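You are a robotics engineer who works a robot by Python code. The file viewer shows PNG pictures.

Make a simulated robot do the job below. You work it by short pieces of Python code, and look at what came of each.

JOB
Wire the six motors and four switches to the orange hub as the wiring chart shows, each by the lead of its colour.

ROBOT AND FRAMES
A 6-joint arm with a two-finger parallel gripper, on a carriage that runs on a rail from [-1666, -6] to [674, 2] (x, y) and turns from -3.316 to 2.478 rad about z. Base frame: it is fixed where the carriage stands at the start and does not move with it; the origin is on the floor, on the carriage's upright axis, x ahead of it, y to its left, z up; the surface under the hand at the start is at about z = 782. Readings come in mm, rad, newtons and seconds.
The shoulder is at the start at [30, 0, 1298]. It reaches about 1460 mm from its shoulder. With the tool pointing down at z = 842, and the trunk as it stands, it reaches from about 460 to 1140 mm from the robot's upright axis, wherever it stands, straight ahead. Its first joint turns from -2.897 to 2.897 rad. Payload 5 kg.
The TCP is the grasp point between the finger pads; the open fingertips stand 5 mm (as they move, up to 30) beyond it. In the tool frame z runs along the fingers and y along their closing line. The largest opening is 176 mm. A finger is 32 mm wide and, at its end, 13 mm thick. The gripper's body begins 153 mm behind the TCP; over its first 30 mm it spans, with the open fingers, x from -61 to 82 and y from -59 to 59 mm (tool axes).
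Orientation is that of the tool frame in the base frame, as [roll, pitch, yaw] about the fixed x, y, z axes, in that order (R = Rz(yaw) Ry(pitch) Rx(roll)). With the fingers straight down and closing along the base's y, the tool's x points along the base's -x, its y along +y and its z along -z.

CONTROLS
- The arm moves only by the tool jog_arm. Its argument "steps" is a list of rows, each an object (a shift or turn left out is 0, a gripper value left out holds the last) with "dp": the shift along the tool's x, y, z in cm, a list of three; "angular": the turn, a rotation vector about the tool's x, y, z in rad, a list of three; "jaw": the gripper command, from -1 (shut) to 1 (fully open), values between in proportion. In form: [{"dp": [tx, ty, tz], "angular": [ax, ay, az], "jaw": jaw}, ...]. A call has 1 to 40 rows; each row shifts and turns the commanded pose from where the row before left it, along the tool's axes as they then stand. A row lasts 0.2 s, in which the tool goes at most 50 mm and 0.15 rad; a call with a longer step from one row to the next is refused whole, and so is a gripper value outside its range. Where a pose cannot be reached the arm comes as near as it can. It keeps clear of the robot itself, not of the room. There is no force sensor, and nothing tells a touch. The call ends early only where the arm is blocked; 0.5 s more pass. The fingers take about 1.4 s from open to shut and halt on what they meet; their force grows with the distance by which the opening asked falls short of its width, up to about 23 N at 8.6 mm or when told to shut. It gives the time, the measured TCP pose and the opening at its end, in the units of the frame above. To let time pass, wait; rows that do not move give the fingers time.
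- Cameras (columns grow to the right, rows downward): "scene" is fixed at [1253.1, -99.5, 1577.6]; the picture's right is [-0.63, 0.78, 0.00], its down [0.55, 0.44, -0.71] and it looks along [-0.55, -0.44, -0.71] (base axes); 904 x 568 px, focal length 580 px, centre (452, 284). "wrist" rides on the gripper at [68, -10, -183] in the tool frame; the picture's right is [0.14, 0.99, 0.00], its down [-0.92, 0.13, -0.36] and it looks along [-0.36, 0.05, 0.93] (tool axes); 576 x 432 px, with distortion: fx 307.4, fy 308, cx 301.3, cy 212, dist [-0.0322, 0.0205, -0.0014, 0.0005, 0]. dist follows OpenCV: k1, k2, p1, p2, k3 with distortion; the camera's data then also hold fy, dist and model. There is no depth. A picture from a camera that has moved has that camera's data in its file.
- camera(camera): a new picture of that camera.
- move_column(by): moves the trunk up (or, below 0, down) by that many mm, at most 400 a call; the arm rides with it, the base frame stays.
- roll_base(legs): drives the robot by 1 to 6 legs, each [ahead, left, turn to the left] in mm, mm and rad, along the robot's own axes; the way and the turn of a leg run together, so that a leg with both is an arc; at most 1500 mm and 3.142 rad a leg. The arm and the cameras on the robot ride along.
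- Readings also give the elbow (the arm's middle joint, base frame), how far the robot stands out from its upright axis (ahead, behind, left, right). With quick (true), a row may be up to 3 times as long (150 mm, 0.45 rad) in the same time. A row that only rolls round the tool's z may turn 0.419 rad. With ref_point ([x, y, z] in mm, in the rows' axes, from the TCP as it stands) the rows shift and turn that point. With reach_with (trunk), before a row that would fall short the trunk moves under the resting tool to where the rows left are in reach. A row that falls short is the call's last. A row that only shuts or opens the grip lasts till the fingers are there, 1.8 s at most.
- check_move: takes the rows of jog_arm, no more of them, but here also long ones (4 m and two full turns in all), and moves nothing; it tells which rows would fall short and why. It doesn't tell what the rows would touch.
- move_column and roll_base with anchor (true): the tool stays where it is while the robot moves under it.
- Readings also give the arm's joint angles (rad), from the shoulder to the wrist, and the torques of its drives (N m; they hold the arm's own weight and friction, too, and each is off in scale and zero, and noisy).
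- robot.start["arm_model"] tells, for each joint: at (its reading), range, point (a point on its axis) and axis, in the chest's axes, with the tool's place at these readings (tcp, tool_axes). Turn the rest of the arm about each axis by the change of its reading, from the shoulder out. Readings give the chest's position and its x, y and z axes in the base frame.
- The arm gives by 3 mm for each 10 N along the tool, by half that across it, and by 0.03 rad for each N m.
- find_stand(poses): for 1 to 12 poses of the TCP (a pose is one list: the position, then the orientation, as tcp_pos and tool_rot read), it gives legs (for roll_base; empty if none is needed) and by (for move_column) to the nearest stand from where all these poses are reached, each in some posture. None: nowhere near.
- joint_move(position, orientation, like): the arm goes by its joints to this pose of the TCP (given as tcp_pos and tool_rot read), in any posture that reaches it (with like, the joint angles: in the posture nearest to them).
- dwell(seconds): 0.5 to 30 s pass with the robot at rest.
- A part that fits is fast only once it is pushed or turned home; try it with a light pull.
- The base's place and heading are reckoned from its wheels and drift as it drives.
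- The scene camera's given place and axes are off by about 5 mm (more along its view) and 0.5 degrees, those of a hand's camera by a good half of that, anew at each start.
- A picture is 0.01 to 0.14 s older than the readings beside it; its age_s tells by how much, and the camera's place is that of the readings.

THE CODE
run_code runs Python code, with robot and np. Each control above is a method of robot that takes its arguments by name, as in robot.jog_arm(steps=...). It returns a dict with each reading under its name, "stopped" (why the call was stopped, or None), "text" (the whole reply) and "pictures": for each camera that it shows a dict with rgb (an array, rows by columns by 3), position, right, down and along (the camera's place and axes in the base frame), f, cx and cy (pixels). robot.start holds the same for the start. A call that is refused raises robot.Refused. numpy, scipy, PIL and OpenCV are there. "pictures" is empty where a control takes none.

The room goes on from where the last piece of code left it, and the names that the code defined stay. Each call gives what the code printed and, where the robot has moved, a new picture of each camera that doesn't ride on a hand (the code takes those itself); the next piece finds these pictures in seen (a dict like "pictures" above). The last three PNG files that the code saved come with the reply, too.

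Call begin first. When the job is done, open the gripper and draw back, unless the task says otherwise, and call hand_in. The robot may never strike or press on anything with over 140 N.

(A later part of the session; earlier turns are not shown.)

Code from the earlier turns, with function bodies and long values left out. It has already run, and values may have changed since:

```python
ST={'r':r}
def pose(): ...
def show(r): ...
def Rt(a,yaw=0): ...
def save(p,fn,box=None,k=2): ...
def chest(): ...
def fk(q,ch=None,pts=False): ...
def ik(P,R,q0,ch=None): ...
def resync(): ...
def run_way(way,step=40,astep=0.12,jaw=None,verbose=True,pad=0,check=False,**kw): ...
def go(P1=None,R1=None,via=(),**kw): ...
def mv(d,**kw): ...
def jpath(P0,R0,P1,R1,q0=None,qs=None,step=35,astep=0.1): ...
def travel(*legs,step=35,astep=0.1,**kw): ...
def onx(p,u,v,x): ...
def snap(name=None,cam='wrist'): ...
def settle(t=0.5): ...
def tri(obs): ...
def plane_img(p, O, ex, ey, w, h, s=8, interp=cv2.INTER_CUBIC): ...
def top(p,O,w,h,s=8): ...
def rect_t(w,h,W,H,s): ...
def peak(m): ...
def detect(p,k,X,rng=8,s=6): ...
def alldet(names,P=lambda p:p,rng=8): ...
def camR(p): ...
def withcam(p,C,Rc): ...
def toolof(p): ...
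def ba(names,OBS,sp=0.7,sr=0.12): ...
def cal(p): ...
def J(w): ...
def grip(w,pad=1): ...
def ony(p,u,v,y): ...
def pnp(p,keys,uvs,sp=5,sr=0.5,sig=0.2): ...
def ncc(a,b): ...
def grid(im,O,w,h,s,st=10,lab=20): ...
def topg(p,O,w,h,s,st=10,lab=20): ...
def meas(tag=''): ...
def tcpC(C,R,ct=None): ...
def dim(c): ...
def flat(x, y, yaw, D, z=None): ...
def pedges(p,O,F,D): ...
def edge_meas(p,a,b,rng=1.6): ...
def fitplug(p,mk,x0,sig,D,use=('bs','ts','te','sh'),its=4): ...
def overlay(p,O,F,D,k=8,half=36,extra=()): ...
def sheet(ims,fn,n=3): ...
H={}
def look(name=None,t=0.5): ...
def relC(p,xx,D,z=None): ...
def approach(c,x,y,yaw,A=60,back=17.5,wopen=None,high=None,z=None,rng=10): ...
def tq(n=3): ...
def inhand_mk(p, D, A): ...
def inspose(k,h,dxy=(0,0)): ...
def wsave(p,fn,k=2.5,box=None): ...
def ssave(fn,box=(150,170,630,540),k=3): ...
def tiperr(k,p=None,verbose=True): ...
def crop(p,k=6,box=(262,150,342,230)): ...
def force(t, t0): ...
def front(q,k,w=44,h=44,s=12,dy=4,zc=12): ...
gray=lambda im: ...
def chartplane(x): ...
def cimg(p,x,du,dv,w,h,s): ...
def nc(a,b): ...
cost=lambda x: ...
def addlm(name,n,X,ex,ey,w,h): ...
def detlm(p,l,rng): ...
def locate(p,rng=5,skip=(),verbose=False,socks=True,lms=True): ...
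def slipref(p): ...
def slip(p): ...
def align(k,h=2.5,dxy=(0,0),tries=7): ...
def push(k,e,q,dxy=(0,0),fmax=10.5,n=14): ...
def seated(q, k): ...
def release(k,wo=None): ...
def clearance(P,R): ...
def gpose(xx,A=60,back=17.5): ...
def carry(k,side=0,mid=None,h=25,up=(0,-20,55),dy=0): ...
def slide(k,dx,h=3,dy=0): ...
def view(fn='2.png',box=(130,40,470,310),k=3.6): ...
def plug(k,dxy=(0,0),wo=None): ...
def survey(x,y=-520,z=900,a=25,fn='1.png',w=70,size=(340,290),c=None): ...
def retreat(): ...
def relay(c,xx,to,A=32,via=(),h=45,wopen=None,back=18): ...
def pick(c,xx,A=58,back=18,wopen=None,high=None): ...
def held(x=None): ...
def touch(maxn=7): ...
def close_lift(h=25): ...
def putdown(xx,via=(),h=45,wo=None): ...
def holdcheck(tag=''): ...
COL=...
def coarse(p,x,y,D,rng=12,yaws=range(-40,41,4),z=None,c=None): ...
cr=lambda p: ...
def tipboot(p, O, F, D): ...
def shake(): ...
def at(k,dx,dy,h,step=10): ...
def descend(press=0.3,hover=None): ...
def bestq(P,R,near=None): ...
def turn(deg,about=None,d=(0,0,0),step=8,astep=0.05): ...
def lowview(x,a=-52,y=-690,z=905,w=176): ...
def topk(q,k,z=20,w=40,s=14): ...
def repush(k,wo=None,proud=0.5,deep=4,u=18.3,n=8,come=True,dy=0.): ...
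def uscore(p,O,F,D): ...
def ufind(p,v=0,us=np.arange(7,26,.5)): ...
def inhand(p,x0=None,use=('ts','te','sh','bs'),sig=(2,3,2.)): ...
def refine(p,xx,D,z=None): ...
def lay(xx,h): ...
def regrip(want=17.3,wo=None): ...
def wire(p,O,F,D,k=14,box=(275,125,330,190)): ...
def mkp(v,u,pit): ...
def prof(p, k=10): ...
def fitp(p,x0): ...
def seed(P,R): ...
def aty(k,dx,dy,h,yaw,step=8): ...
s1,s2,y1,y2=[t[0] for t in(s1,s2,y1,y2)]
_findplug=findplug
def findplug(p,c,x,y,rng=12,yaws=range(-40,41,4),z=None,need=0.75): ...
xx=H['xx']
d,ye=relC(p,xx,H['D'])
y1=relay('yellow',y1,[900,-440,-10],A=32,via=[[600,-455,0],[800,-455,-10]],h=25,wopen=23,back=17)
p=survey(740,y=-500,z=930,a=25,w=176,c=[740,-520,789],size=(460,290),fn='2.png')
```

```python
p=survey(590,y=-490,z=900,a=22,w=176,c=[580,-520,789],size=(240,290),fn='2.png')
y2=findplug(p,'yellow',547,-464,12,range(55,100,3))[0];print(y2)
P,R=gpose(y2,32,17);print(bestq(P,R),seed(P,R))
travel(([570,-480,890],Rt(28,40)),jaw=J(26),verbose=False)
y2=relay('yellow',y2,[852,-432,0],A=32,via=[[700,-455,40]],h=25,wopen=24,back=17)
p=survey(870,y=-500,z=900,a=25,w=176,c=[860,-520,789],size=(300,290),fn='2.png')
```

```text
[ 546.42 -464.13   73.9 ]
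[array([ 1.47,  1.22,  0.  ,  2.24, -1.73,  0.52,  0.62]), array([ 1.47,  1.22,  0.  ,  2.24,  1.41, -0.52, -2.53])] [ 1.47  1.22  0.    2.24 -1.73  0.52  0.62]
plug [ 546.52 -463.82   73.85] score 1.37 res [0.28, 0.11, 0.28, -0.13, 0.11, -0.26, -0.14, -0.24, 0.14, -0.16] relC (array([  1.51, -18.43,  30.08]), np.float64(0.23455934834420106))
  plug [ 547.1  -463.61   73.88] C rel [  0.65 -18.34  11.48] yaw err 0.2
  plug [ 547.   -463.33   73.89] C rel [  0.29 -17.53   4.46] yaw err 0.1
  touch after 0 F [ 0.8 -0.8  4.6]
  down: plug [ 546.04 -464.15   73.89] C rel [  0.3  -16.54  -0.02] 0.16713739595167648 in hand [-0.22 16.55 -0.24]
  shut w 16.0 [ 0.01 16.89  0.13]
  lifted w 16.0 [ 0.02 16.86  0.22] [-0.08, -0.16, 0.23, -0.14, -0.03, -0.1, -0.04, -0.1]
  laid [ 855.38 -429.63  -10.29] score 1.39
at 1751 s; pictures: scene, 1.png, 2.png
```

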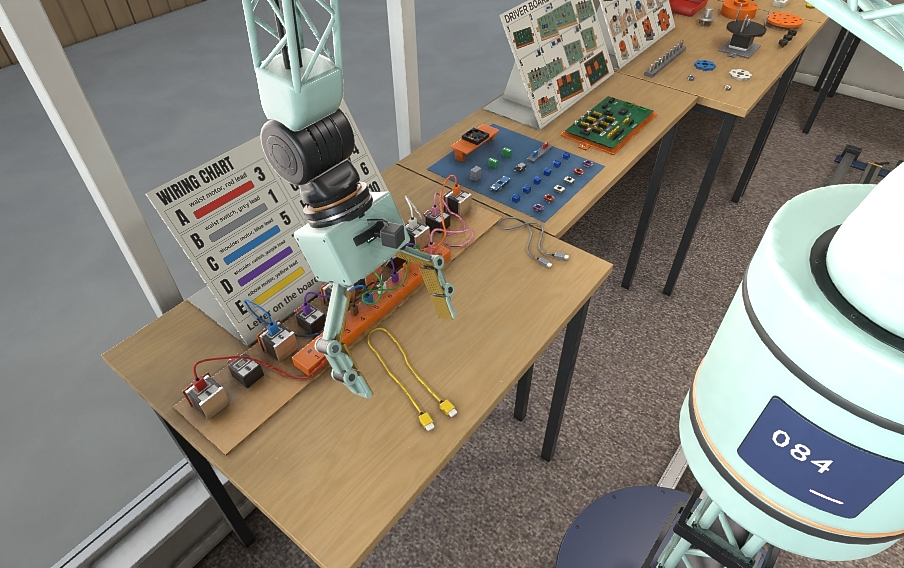

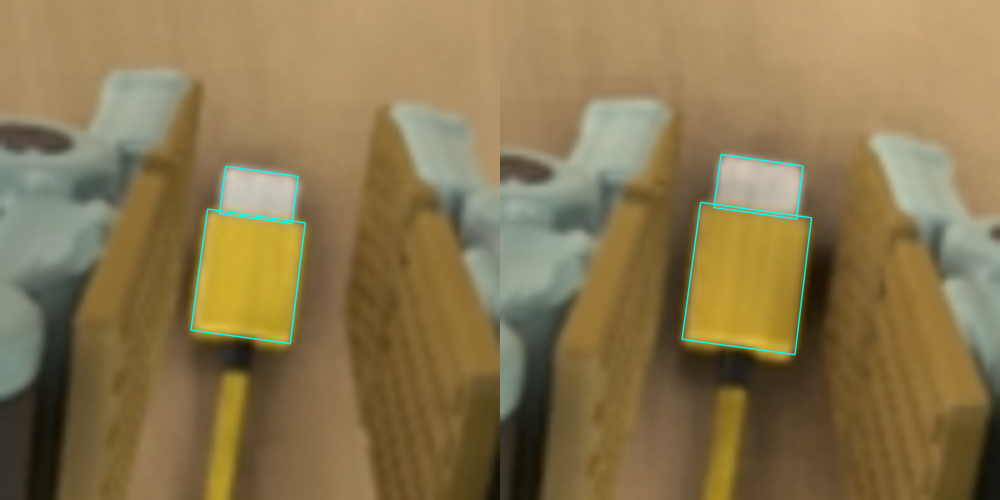

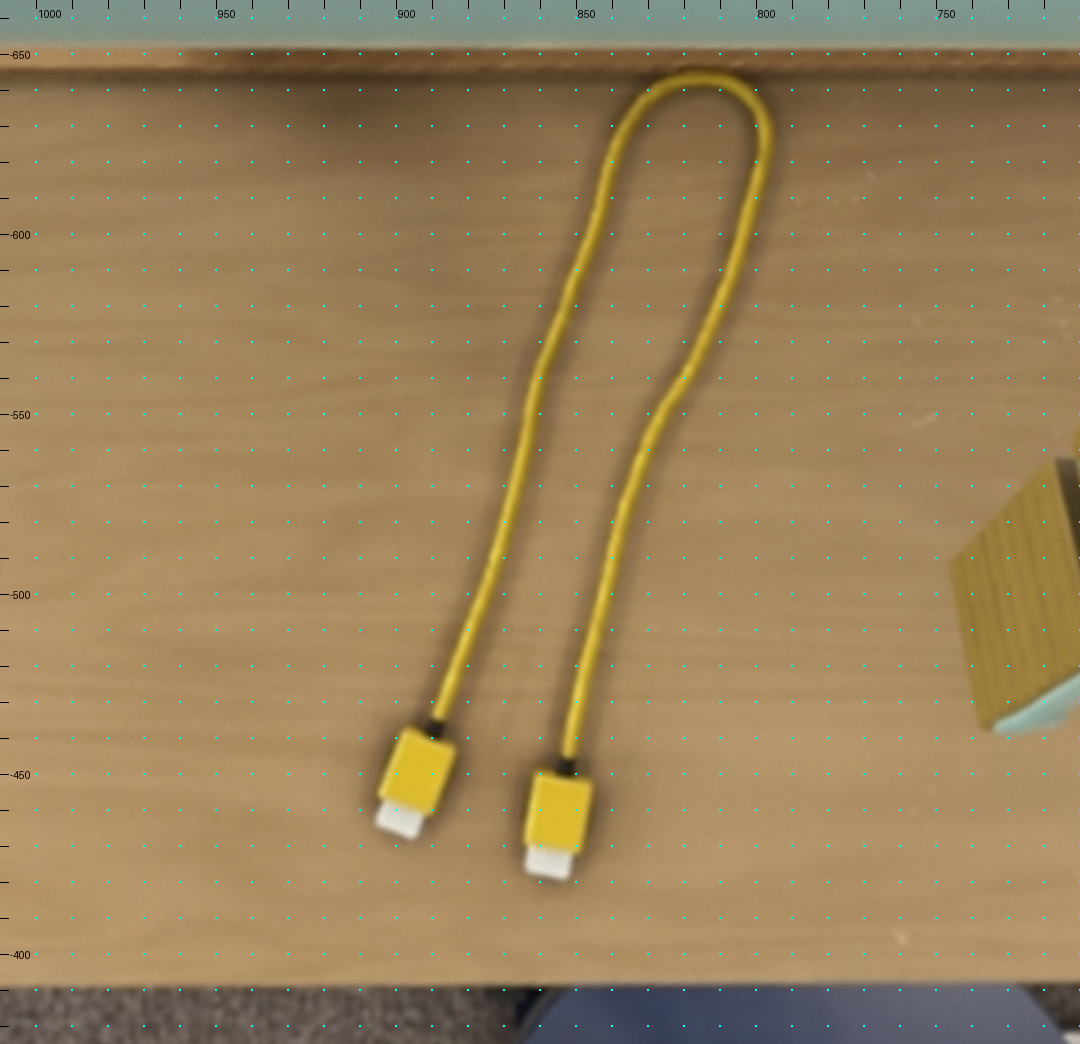

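```python
y1=findplug(p,'yellow',897,-441,10)[0];y2=findplug(p,'yellow',855,-430,10)[0]
pick('yellow',y1,A=59,back=17,wopen=24)
holdcheck();shake();holdcheck('shaken')
carry('2',side=22,mid=[900,-590,935],h=45,dy=-8)
holdcheck();view('2.png');ssave('3.png')
```

```text
clear {'hub': 28, 'dev': 54, 'plug': 23, 'chart': 67}
plug [ 896.79 -442.49  -21.13] score 1.14 res [0.16, 0.12, 0.21, 0.0, 0.04, -0.18, -0.08, -0.29, -0.01, 0.05] relC (array([  2.96, -12.15,  33.35]), np.float64(0.3712563838891375))
  plug [ 896.29 -442.48  -21.58] C rel [  0.96 -15.75  10.46] yaw err 0.5
  plug [ 895.48 -443.7   -21.23] C rel [  0.45 -16.97   3.66] yaw err -0.4
  touch after 2 F [0.4 1.2 2.6]
  down: plug [ 896.1  -442.87  -20.83] C rel [ -0.05 -17.23  -0.43] -0.28896634247617276 in hand [ 0.   17.5   0.29]
  shut w 16.1 [-0.03 17.96 -0.2 ]
  lifted w 16.1 [ 0.03 17.98 -0.03] [0.37, -0.98, 0.04, -0.06, 0.17, -0.18, 0.1, -0.15, 0.09]
  hold  w 16.1 u 18.05
  hold shaken w 16.1 u 18.01
  hold  w 16.1 u 18.12
at 1779 s; pictures: scene, 1.png, 2.png, 3.png
```

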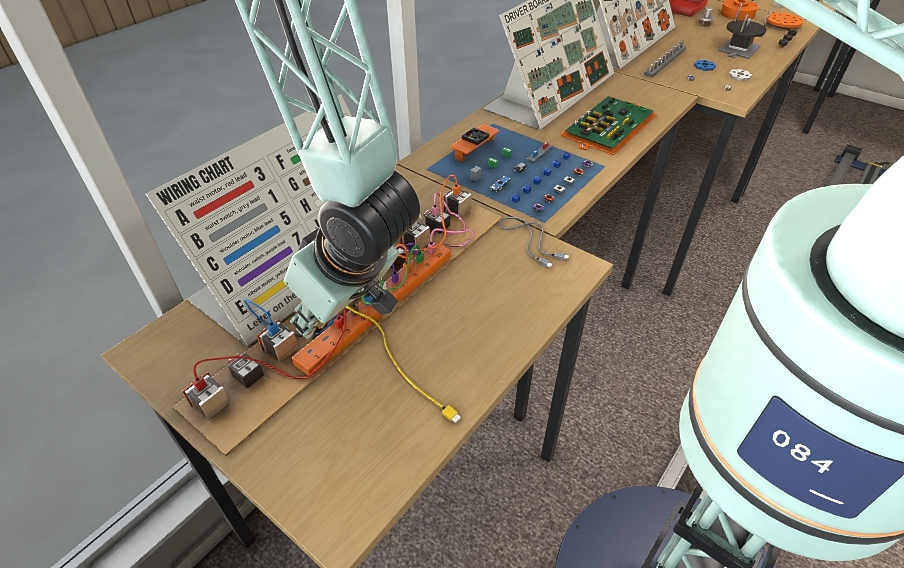

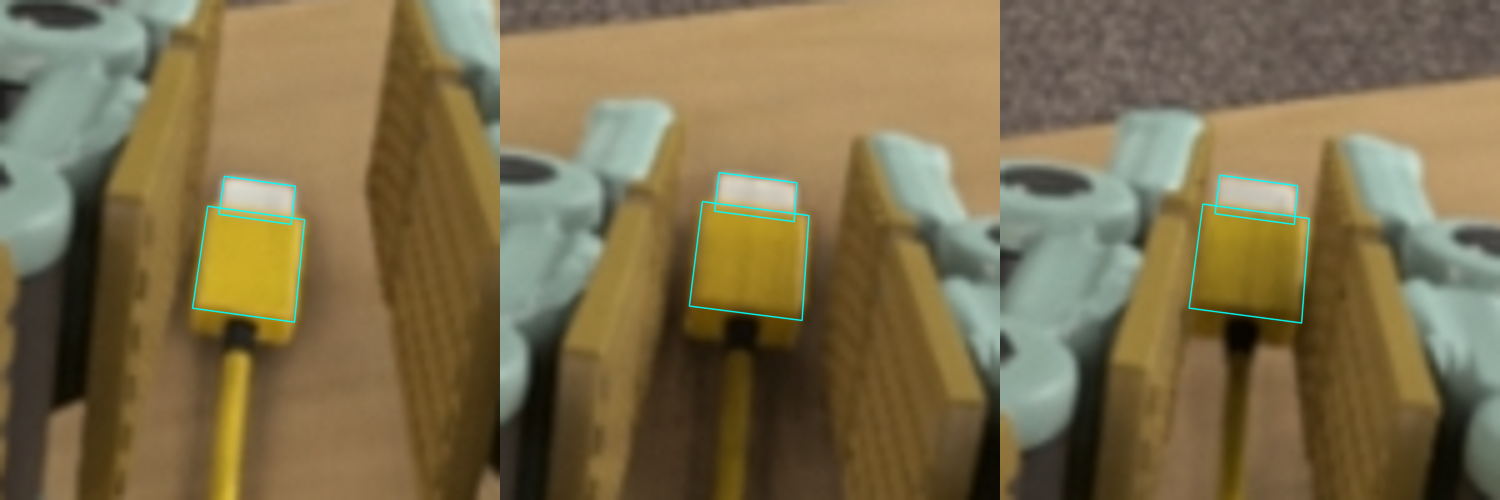

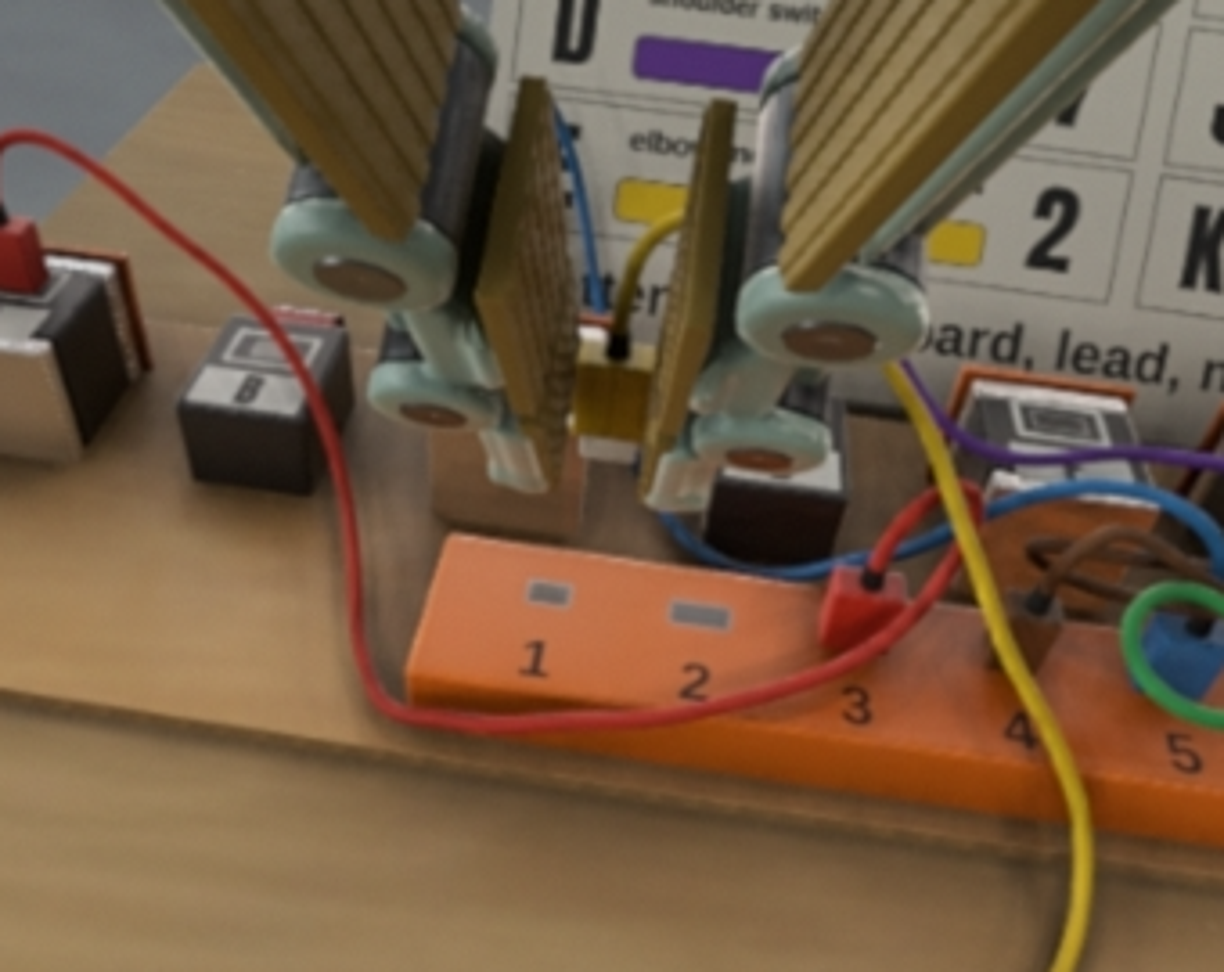

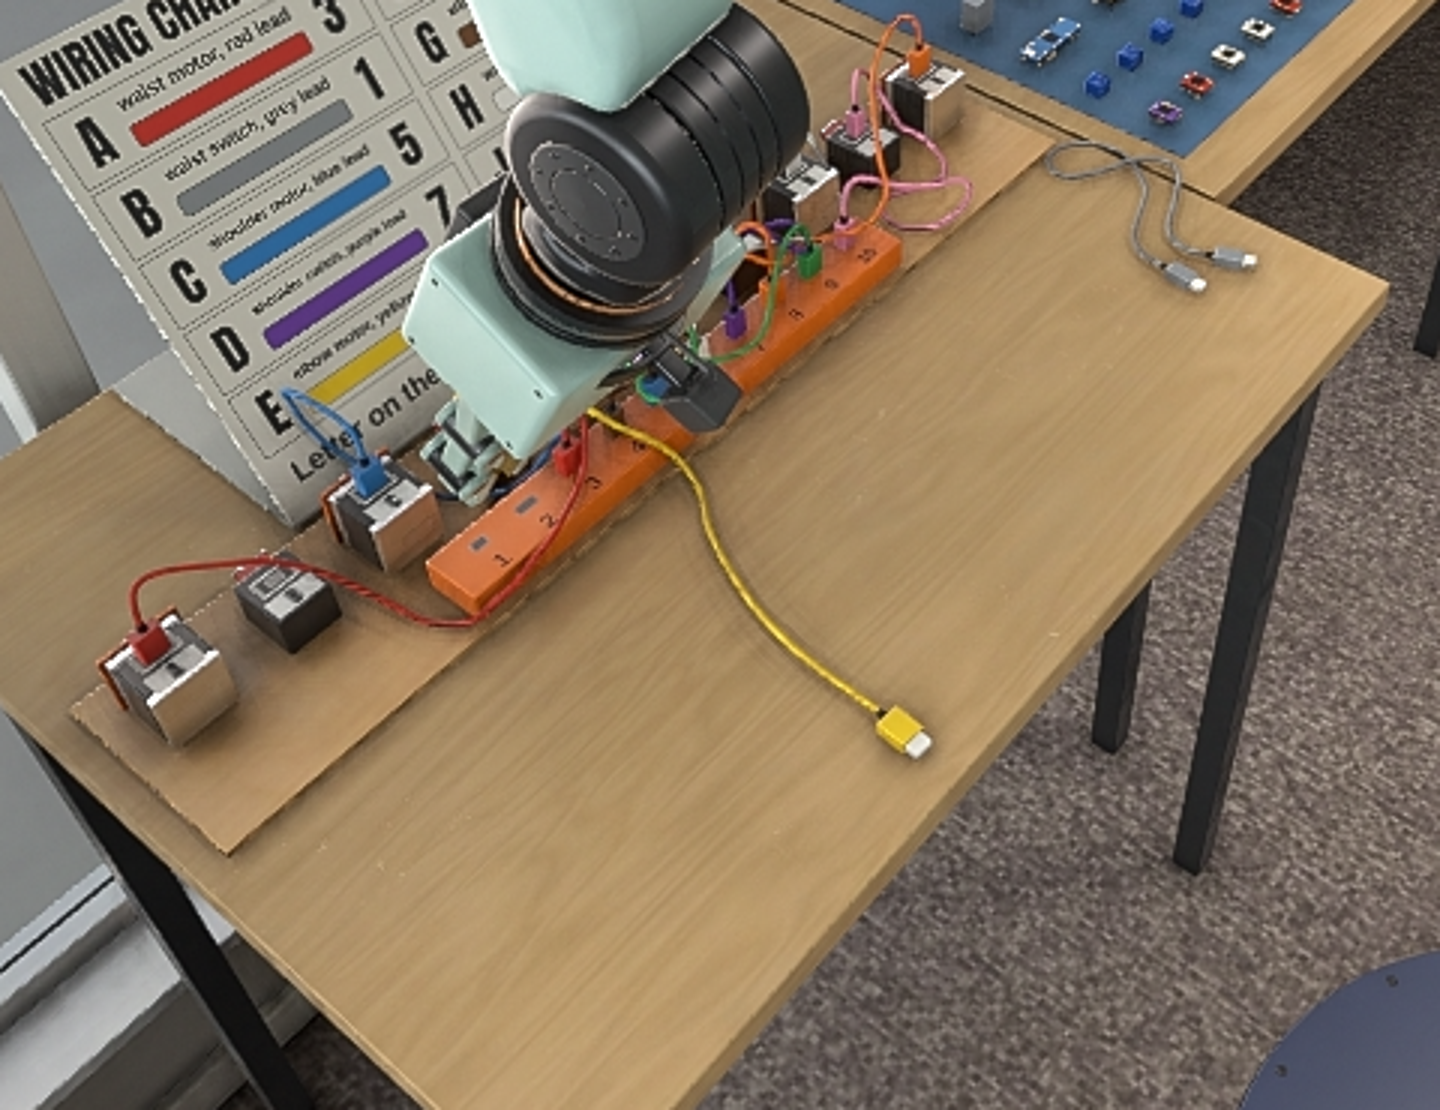

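```python
at('2',10,-13,30,step=8);at('2',10,-13,3,step=6);at('2',-3,-1.5,2,step=4)
tiperr('2');view('1.png')
```

```text
tip-socket [1.25 3.35 2.24] rot [ 0.85 -0.01  0.36] n 6 rms 0.03 tq [-5.69, -41.36, 2.75, 7.2, 0.49, -0.74, 0.17]
at 1784 s; pictures: scene, 1.png
```

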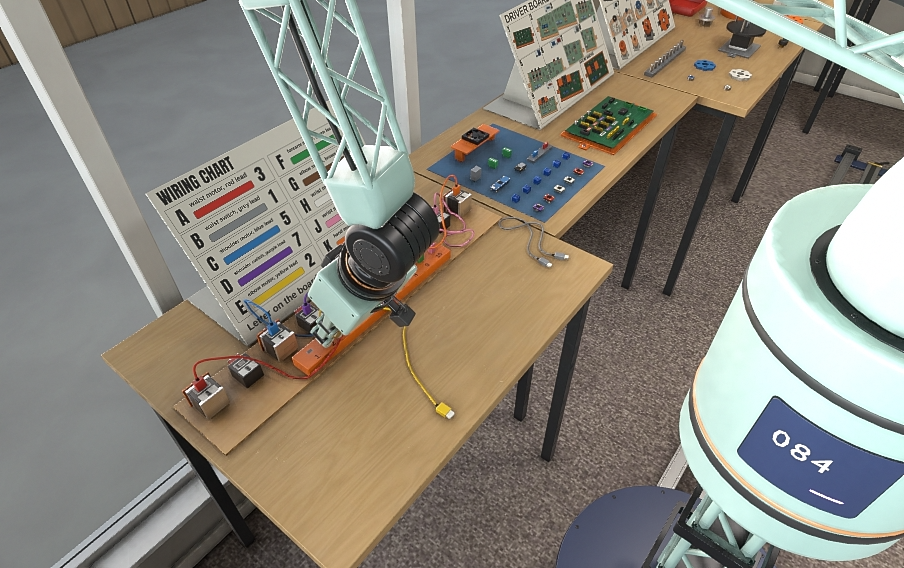

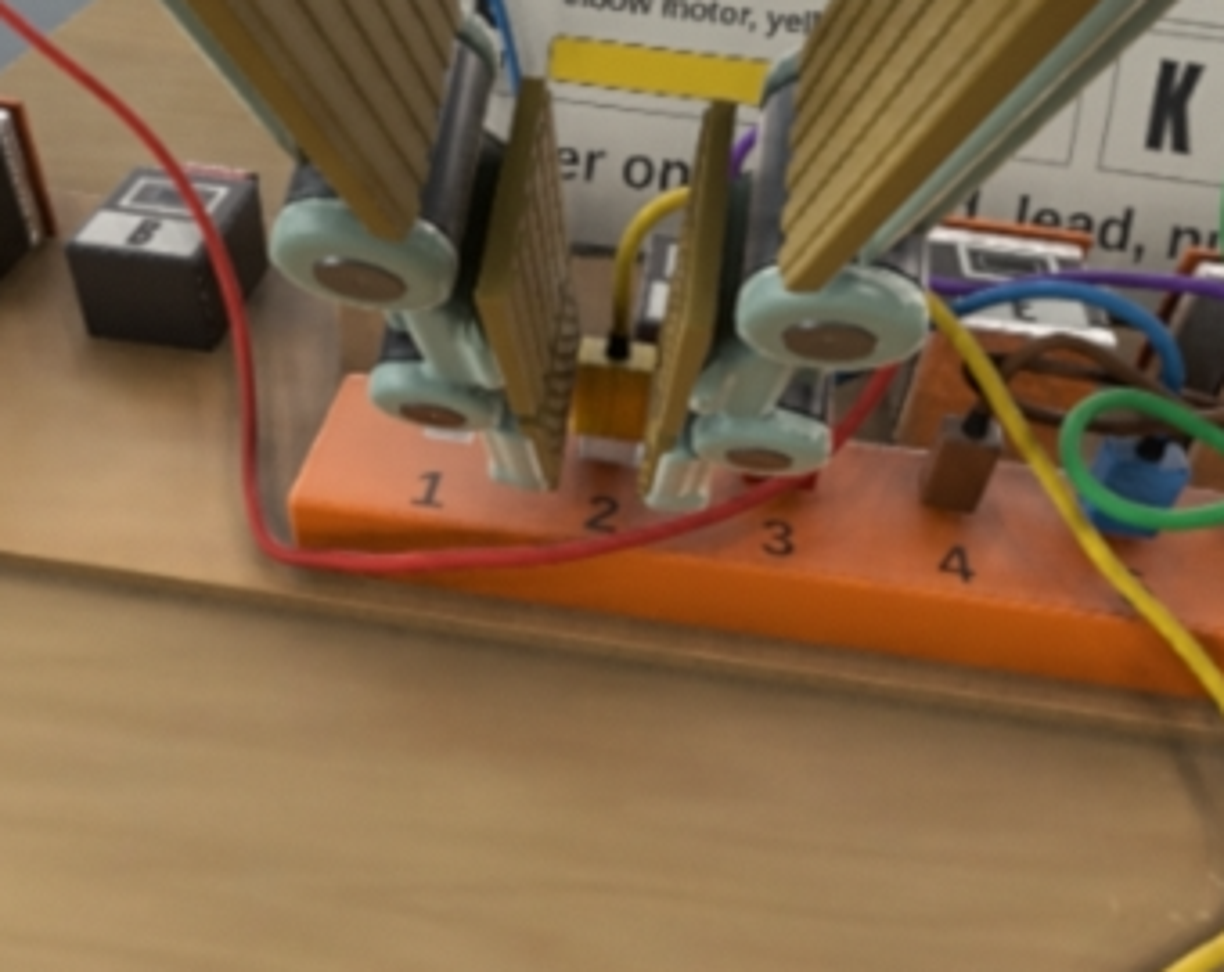

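```python
mv([0,-2,1.5],verbose=False)
st=plug('2',wo=22);print(st)
if st=='home':
    mv([0,8,28],step=8,verbose=False);view('3.png');mv([0,20,45],step=20,verbose=False)
    p=survey(860,y=-500,z=900,a=25,w=176,c=[850,-520,789],size=(300,290),fn='2.png')
    y2=findplug(p,'yellow',855,-438,25,range(-50,41,4))[0];print(y2,[clearance(*gpose(y2,A_,17.5)) for A_ in(58,60)])
```

```text
aligned after 5 [0.34 0.15 1.56] rot [-0.05 -0.15 -0.44] n 8 rms 0.04
  cmd 0.1 tip [0.33 0.18 0.88] slip -0.0 (0.99) depth 0.9 F [0.5 0.5 1.5] n 6
  cmd -1.4 tip [-0.05  0.23  0.05] slip 0.0 (1.00) depth 0.1 F [-0.  -0.1  0.8] n 7
  cmd -2.9 tip [-0.12  0.16 -0.55] slip 0.0 (0.99) depth -0.5 F [-0.2 -0.   3.3] n 6
  cmd -4.4 tip [ 0.03  0.21 -1.49] slip 0.1 (0.99) depth -1.4 F [ 0.4 -1.5  3.8] n 8
  cmd -5.9 tip [ 0.21  0.11 -2.71] slip 0.1 (0.99) depth -2.7 F [-1.7  1.   7.7] n 7
  cmd -7.4 tip [ 0.22  0.22 -4.56] slip 0.0 (0.99) depth -4.5 F [ 0.5 -2.7  2.9] n 5
  cmd -8.9 tip [ 0.13  0.33 -5.54] slip 0.1 (0.97) depth -5.4 F [-1.  -1.1  6.2] n 6
  cmd -10.4 tip [ 0.14  0.28 -6.03] slip 0.0 (0.98) depth -6.0 F [-0.8 -1.9  8.8] n 5
  cmd -11.9 tip [ 0.1   0.37 -6.35] slip 0.0 (0.97) depth -6.3 F [-1.  -1.3 10.5] n 7
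  cmd -13.4 tip [ 0.12  0.33 -6.7 ] slip 0.1 (0.97) depth -6.6 F [-0.6 -2.2 11.8] n 7
  -> home
  released; seat [0.17, 6, 1.06, 17]
  seat [0.25, 16, 0.98, 16]
home
[ 861.26 -432.55   -0.  ] [{'hub': 39, 'dev': 58, 'plug': 32, 'chart': 62}, {'hub': 32, 'dev': 49, 'plug': 24, 'chart': 50}]
at 1817 s; pictures: scene, 1.png, 3.png, 2.png
```

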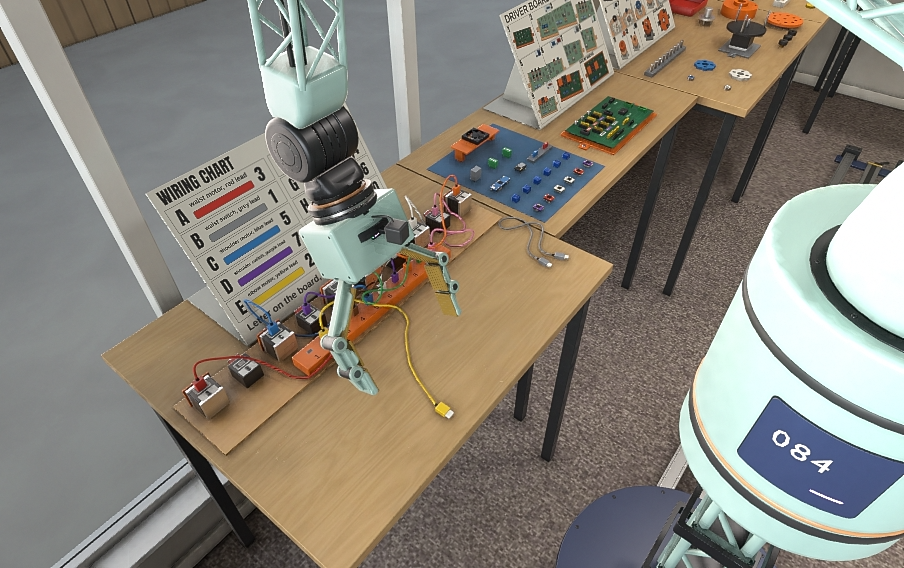

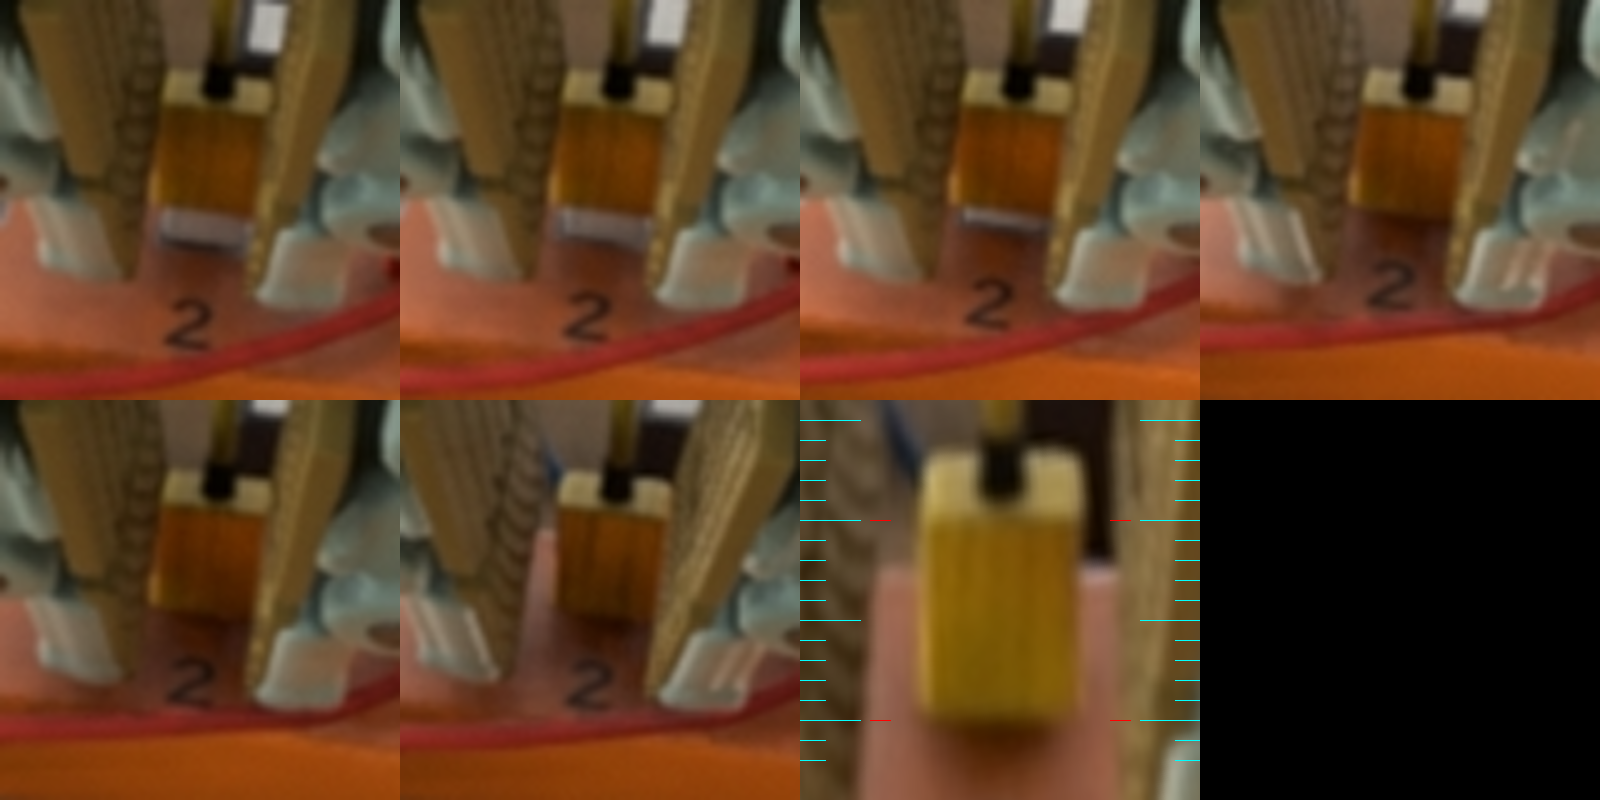

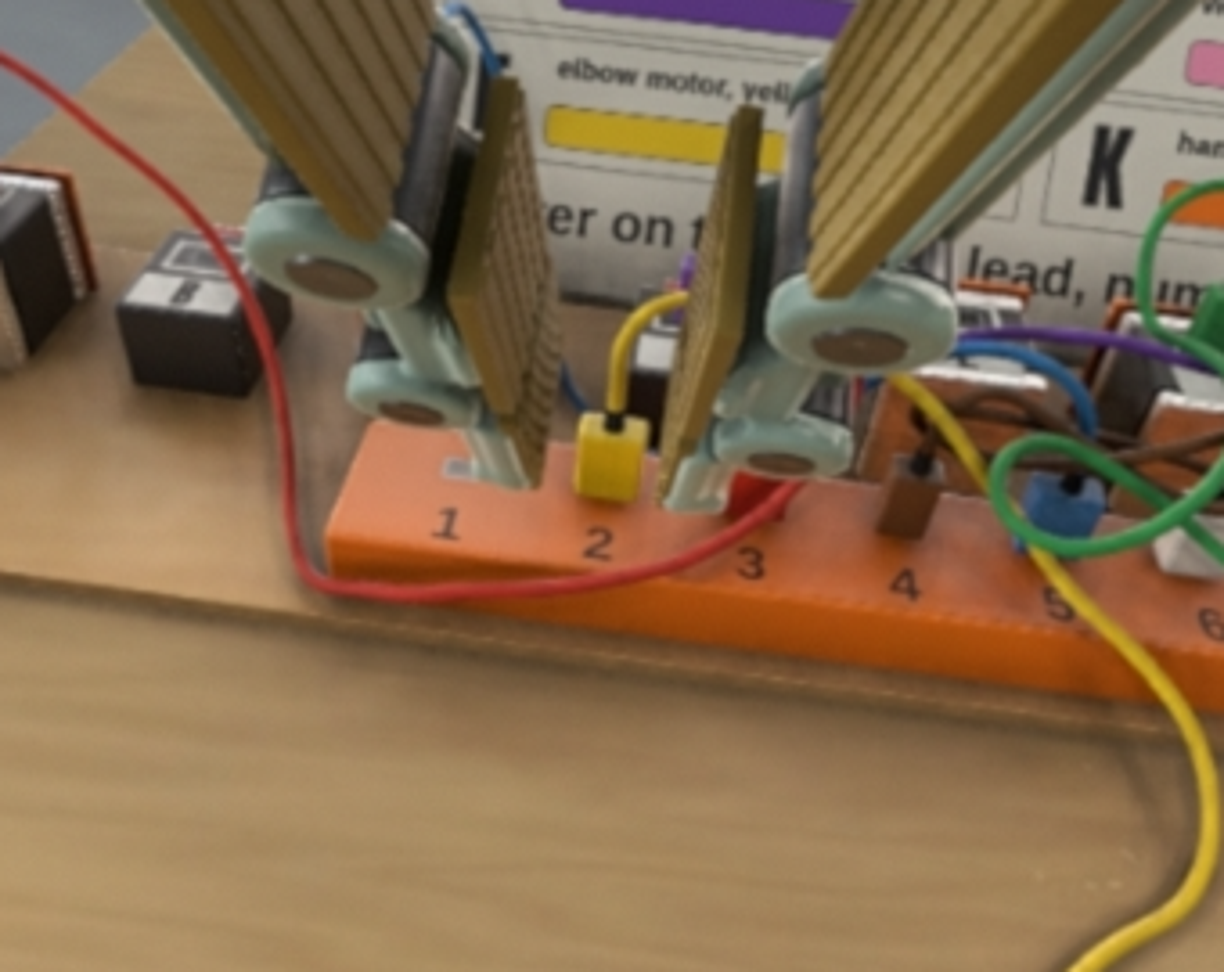

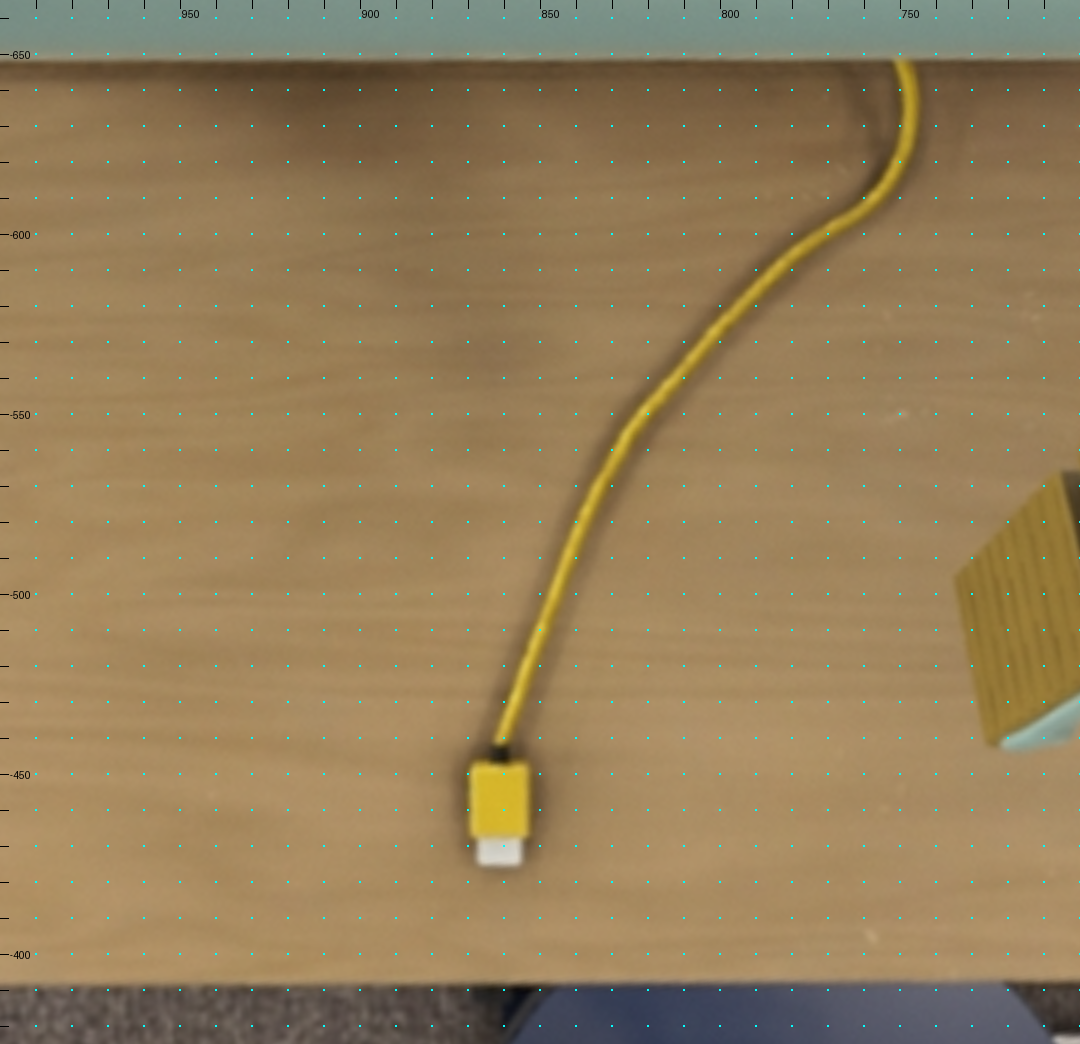

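```python
travel(([885,-600,960],Rt(0)),jaw=J(23),step=25,verbose=False)
repush('2',wo=22.5,deep=8,u=20,proud=0.5,dy=0.2)
mv([0,8,28],step=8,verbose=False);view('2.png');mv([0,20,45],step=20,verbose=False)
```

```text
at [-0.47 -0.1  -1.14] seat [0.26, 8, 1.2, 18]
  w 16.1
  cmd 0.0 moved [-0.05 -0.06  0.05] F [ 2.5 -3.1 -8.1] load 0.1 seat [0.13, 7, 1.24, 14]
  cmd -1.5 moved [ 0.02 -0.12  0.01] F [ 1.   0.1 -3. ] load 1.5 seat [0.2, 6, 1.36, 12]
  cmd -3.0 moved [0.   0.19 0.25] F [-0.5 -5.4 -2.3] load 3.2 seat [-0.06, 6, 1.09, 15]
  cmd -4.5 moved [0.05 0.33 0.28] F [-2.2 -6.2  1.7] load 4.8 seat [-0.12, 7, 0.92, 16]
  cmd -6.0 moved [ 0.19  0.28 -0.03] F [-4.2 -3.1  5.8] load 6.0 seat [-0.24, 6, 0.75, 14]
  cmd -7.5 moved [ 0.2   0.21 -0.13] F [-2.6 -0.4 10.5] load 7.4 seat [-0.33, 6, 0.58, 16]
  released [-0.1, 7, 0.79, 12]
  seat [0.17, 14, 0.45, 15]
at 1846 s; pictures: scene, 1.png, 2.png
```

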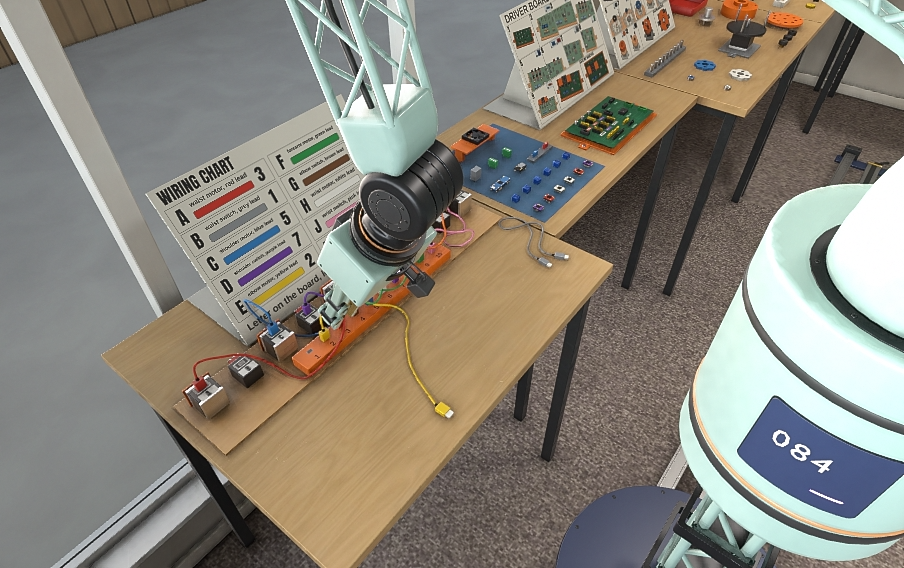

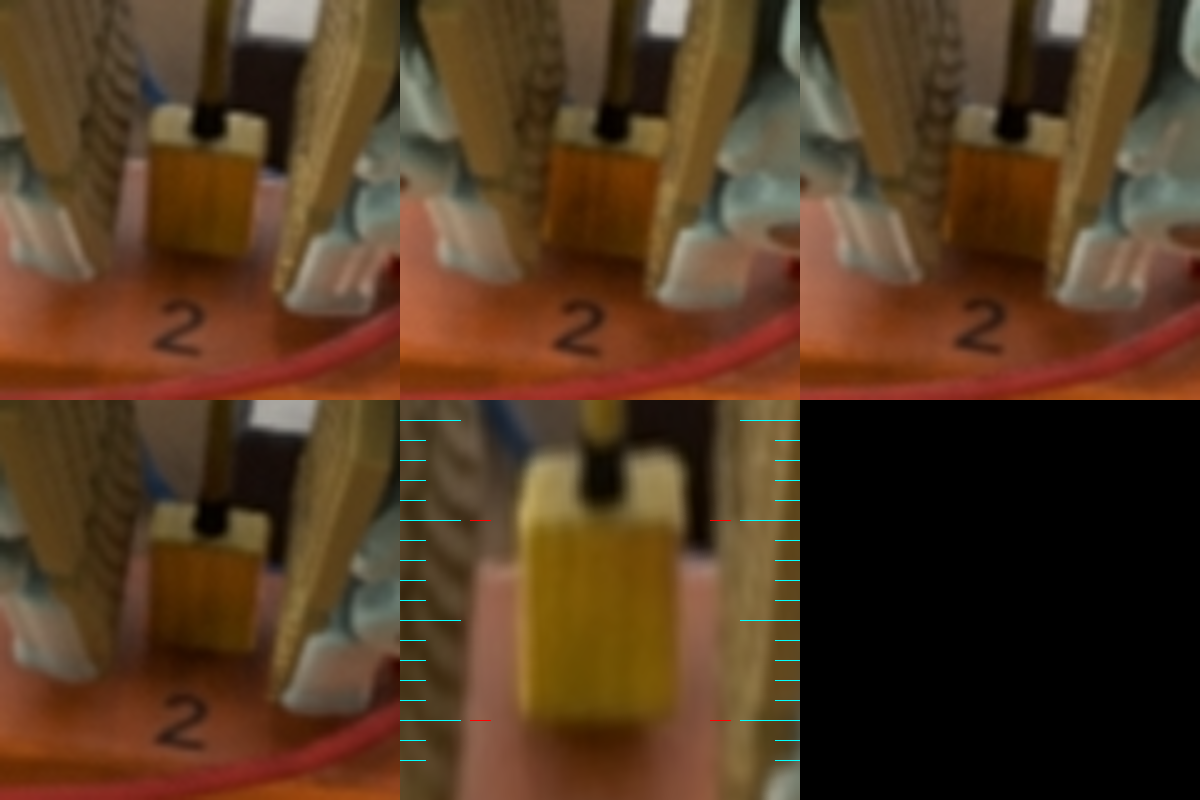

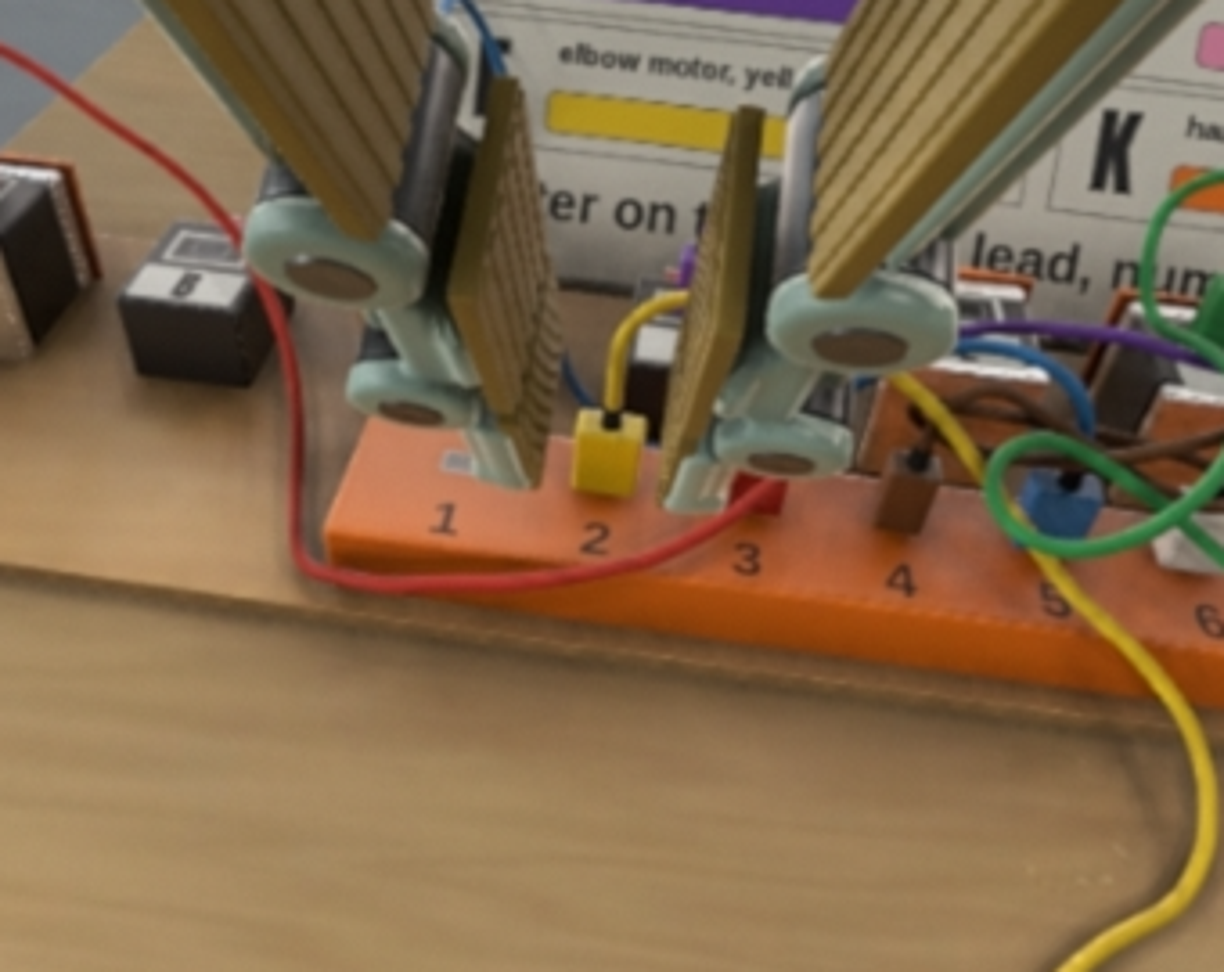

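```python
p=survey(860,y=-500,z=900,a=25,w=176,c=[850,-520,789],size=(300,290),fn='2.png')
y2=findplug(p,'yellow',861,-433,15,range(-30,31,4))[0]
pick('yellow',y2,A=59,back=17.3,wopen=24)
holdcheck();shake();holdcheck('shaken')
mv([0,0,35],step=15,verbose=False)
travel(([840,-520,915],Rt(30,0)),([810,-630,965],Rt(0,0)),step=22,astep=0.08,verbose=False)
P,R=inspose('E',58,(-3,-8))
travel((P+[0,15,20],R),step=22,astep=0.08,verbose=False);go(P,R,step=12,verbose=False)
holdcheck();view('2.png');ssave('3.png',box=(270,200,470,370),k=6)
```

```text
clear {'hub': 36, 'dev': 53, 'plug': 28, 'chart': 56}
plug [ 861.64 -433.48   -0.15] score 1.19 res [-0.0, 0.02, 0.07, 0.08, -0.03, 0.02, -0.03, -0.08, -0.04, 0.1] relC (array([  1.46, -12.6 ,  34.49]), np.float64(0.5049454941831037))
  plug [ 861.67 -433.69   -0.45] C rel [  1.45 -16.18  13.11] yaw err 0.4
  plug [ 862.05 -433.34    0.11] C rel [  0.51 -16.27   4.14] yaw err -0.2
  touch after 2 F [-0.2 -0.4  2.7]
  down: plug [ 861.15 -433.18   -0.13] C rel [  0.16 -16.13  -0.56] 0.5178993168348895 in hand [ 0.02 16.48 -0.45]
  shut w 16.1 [ 0.15 16.99 -0.06]
  lifted w 16.1 [ 0.14 16.99 -0.14] [0.58, -0.65, 0.14, -0.15, 0.3, -0.15, 0.01, -0.3, 0.1]
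  hold  w 16.1 u 17.13
  hold shaken w 16.1 u 17.14
  hold  w 16.1 u 17.23
at 1877 s; pictures: scene, 1.png, 2.png, 3.png
```

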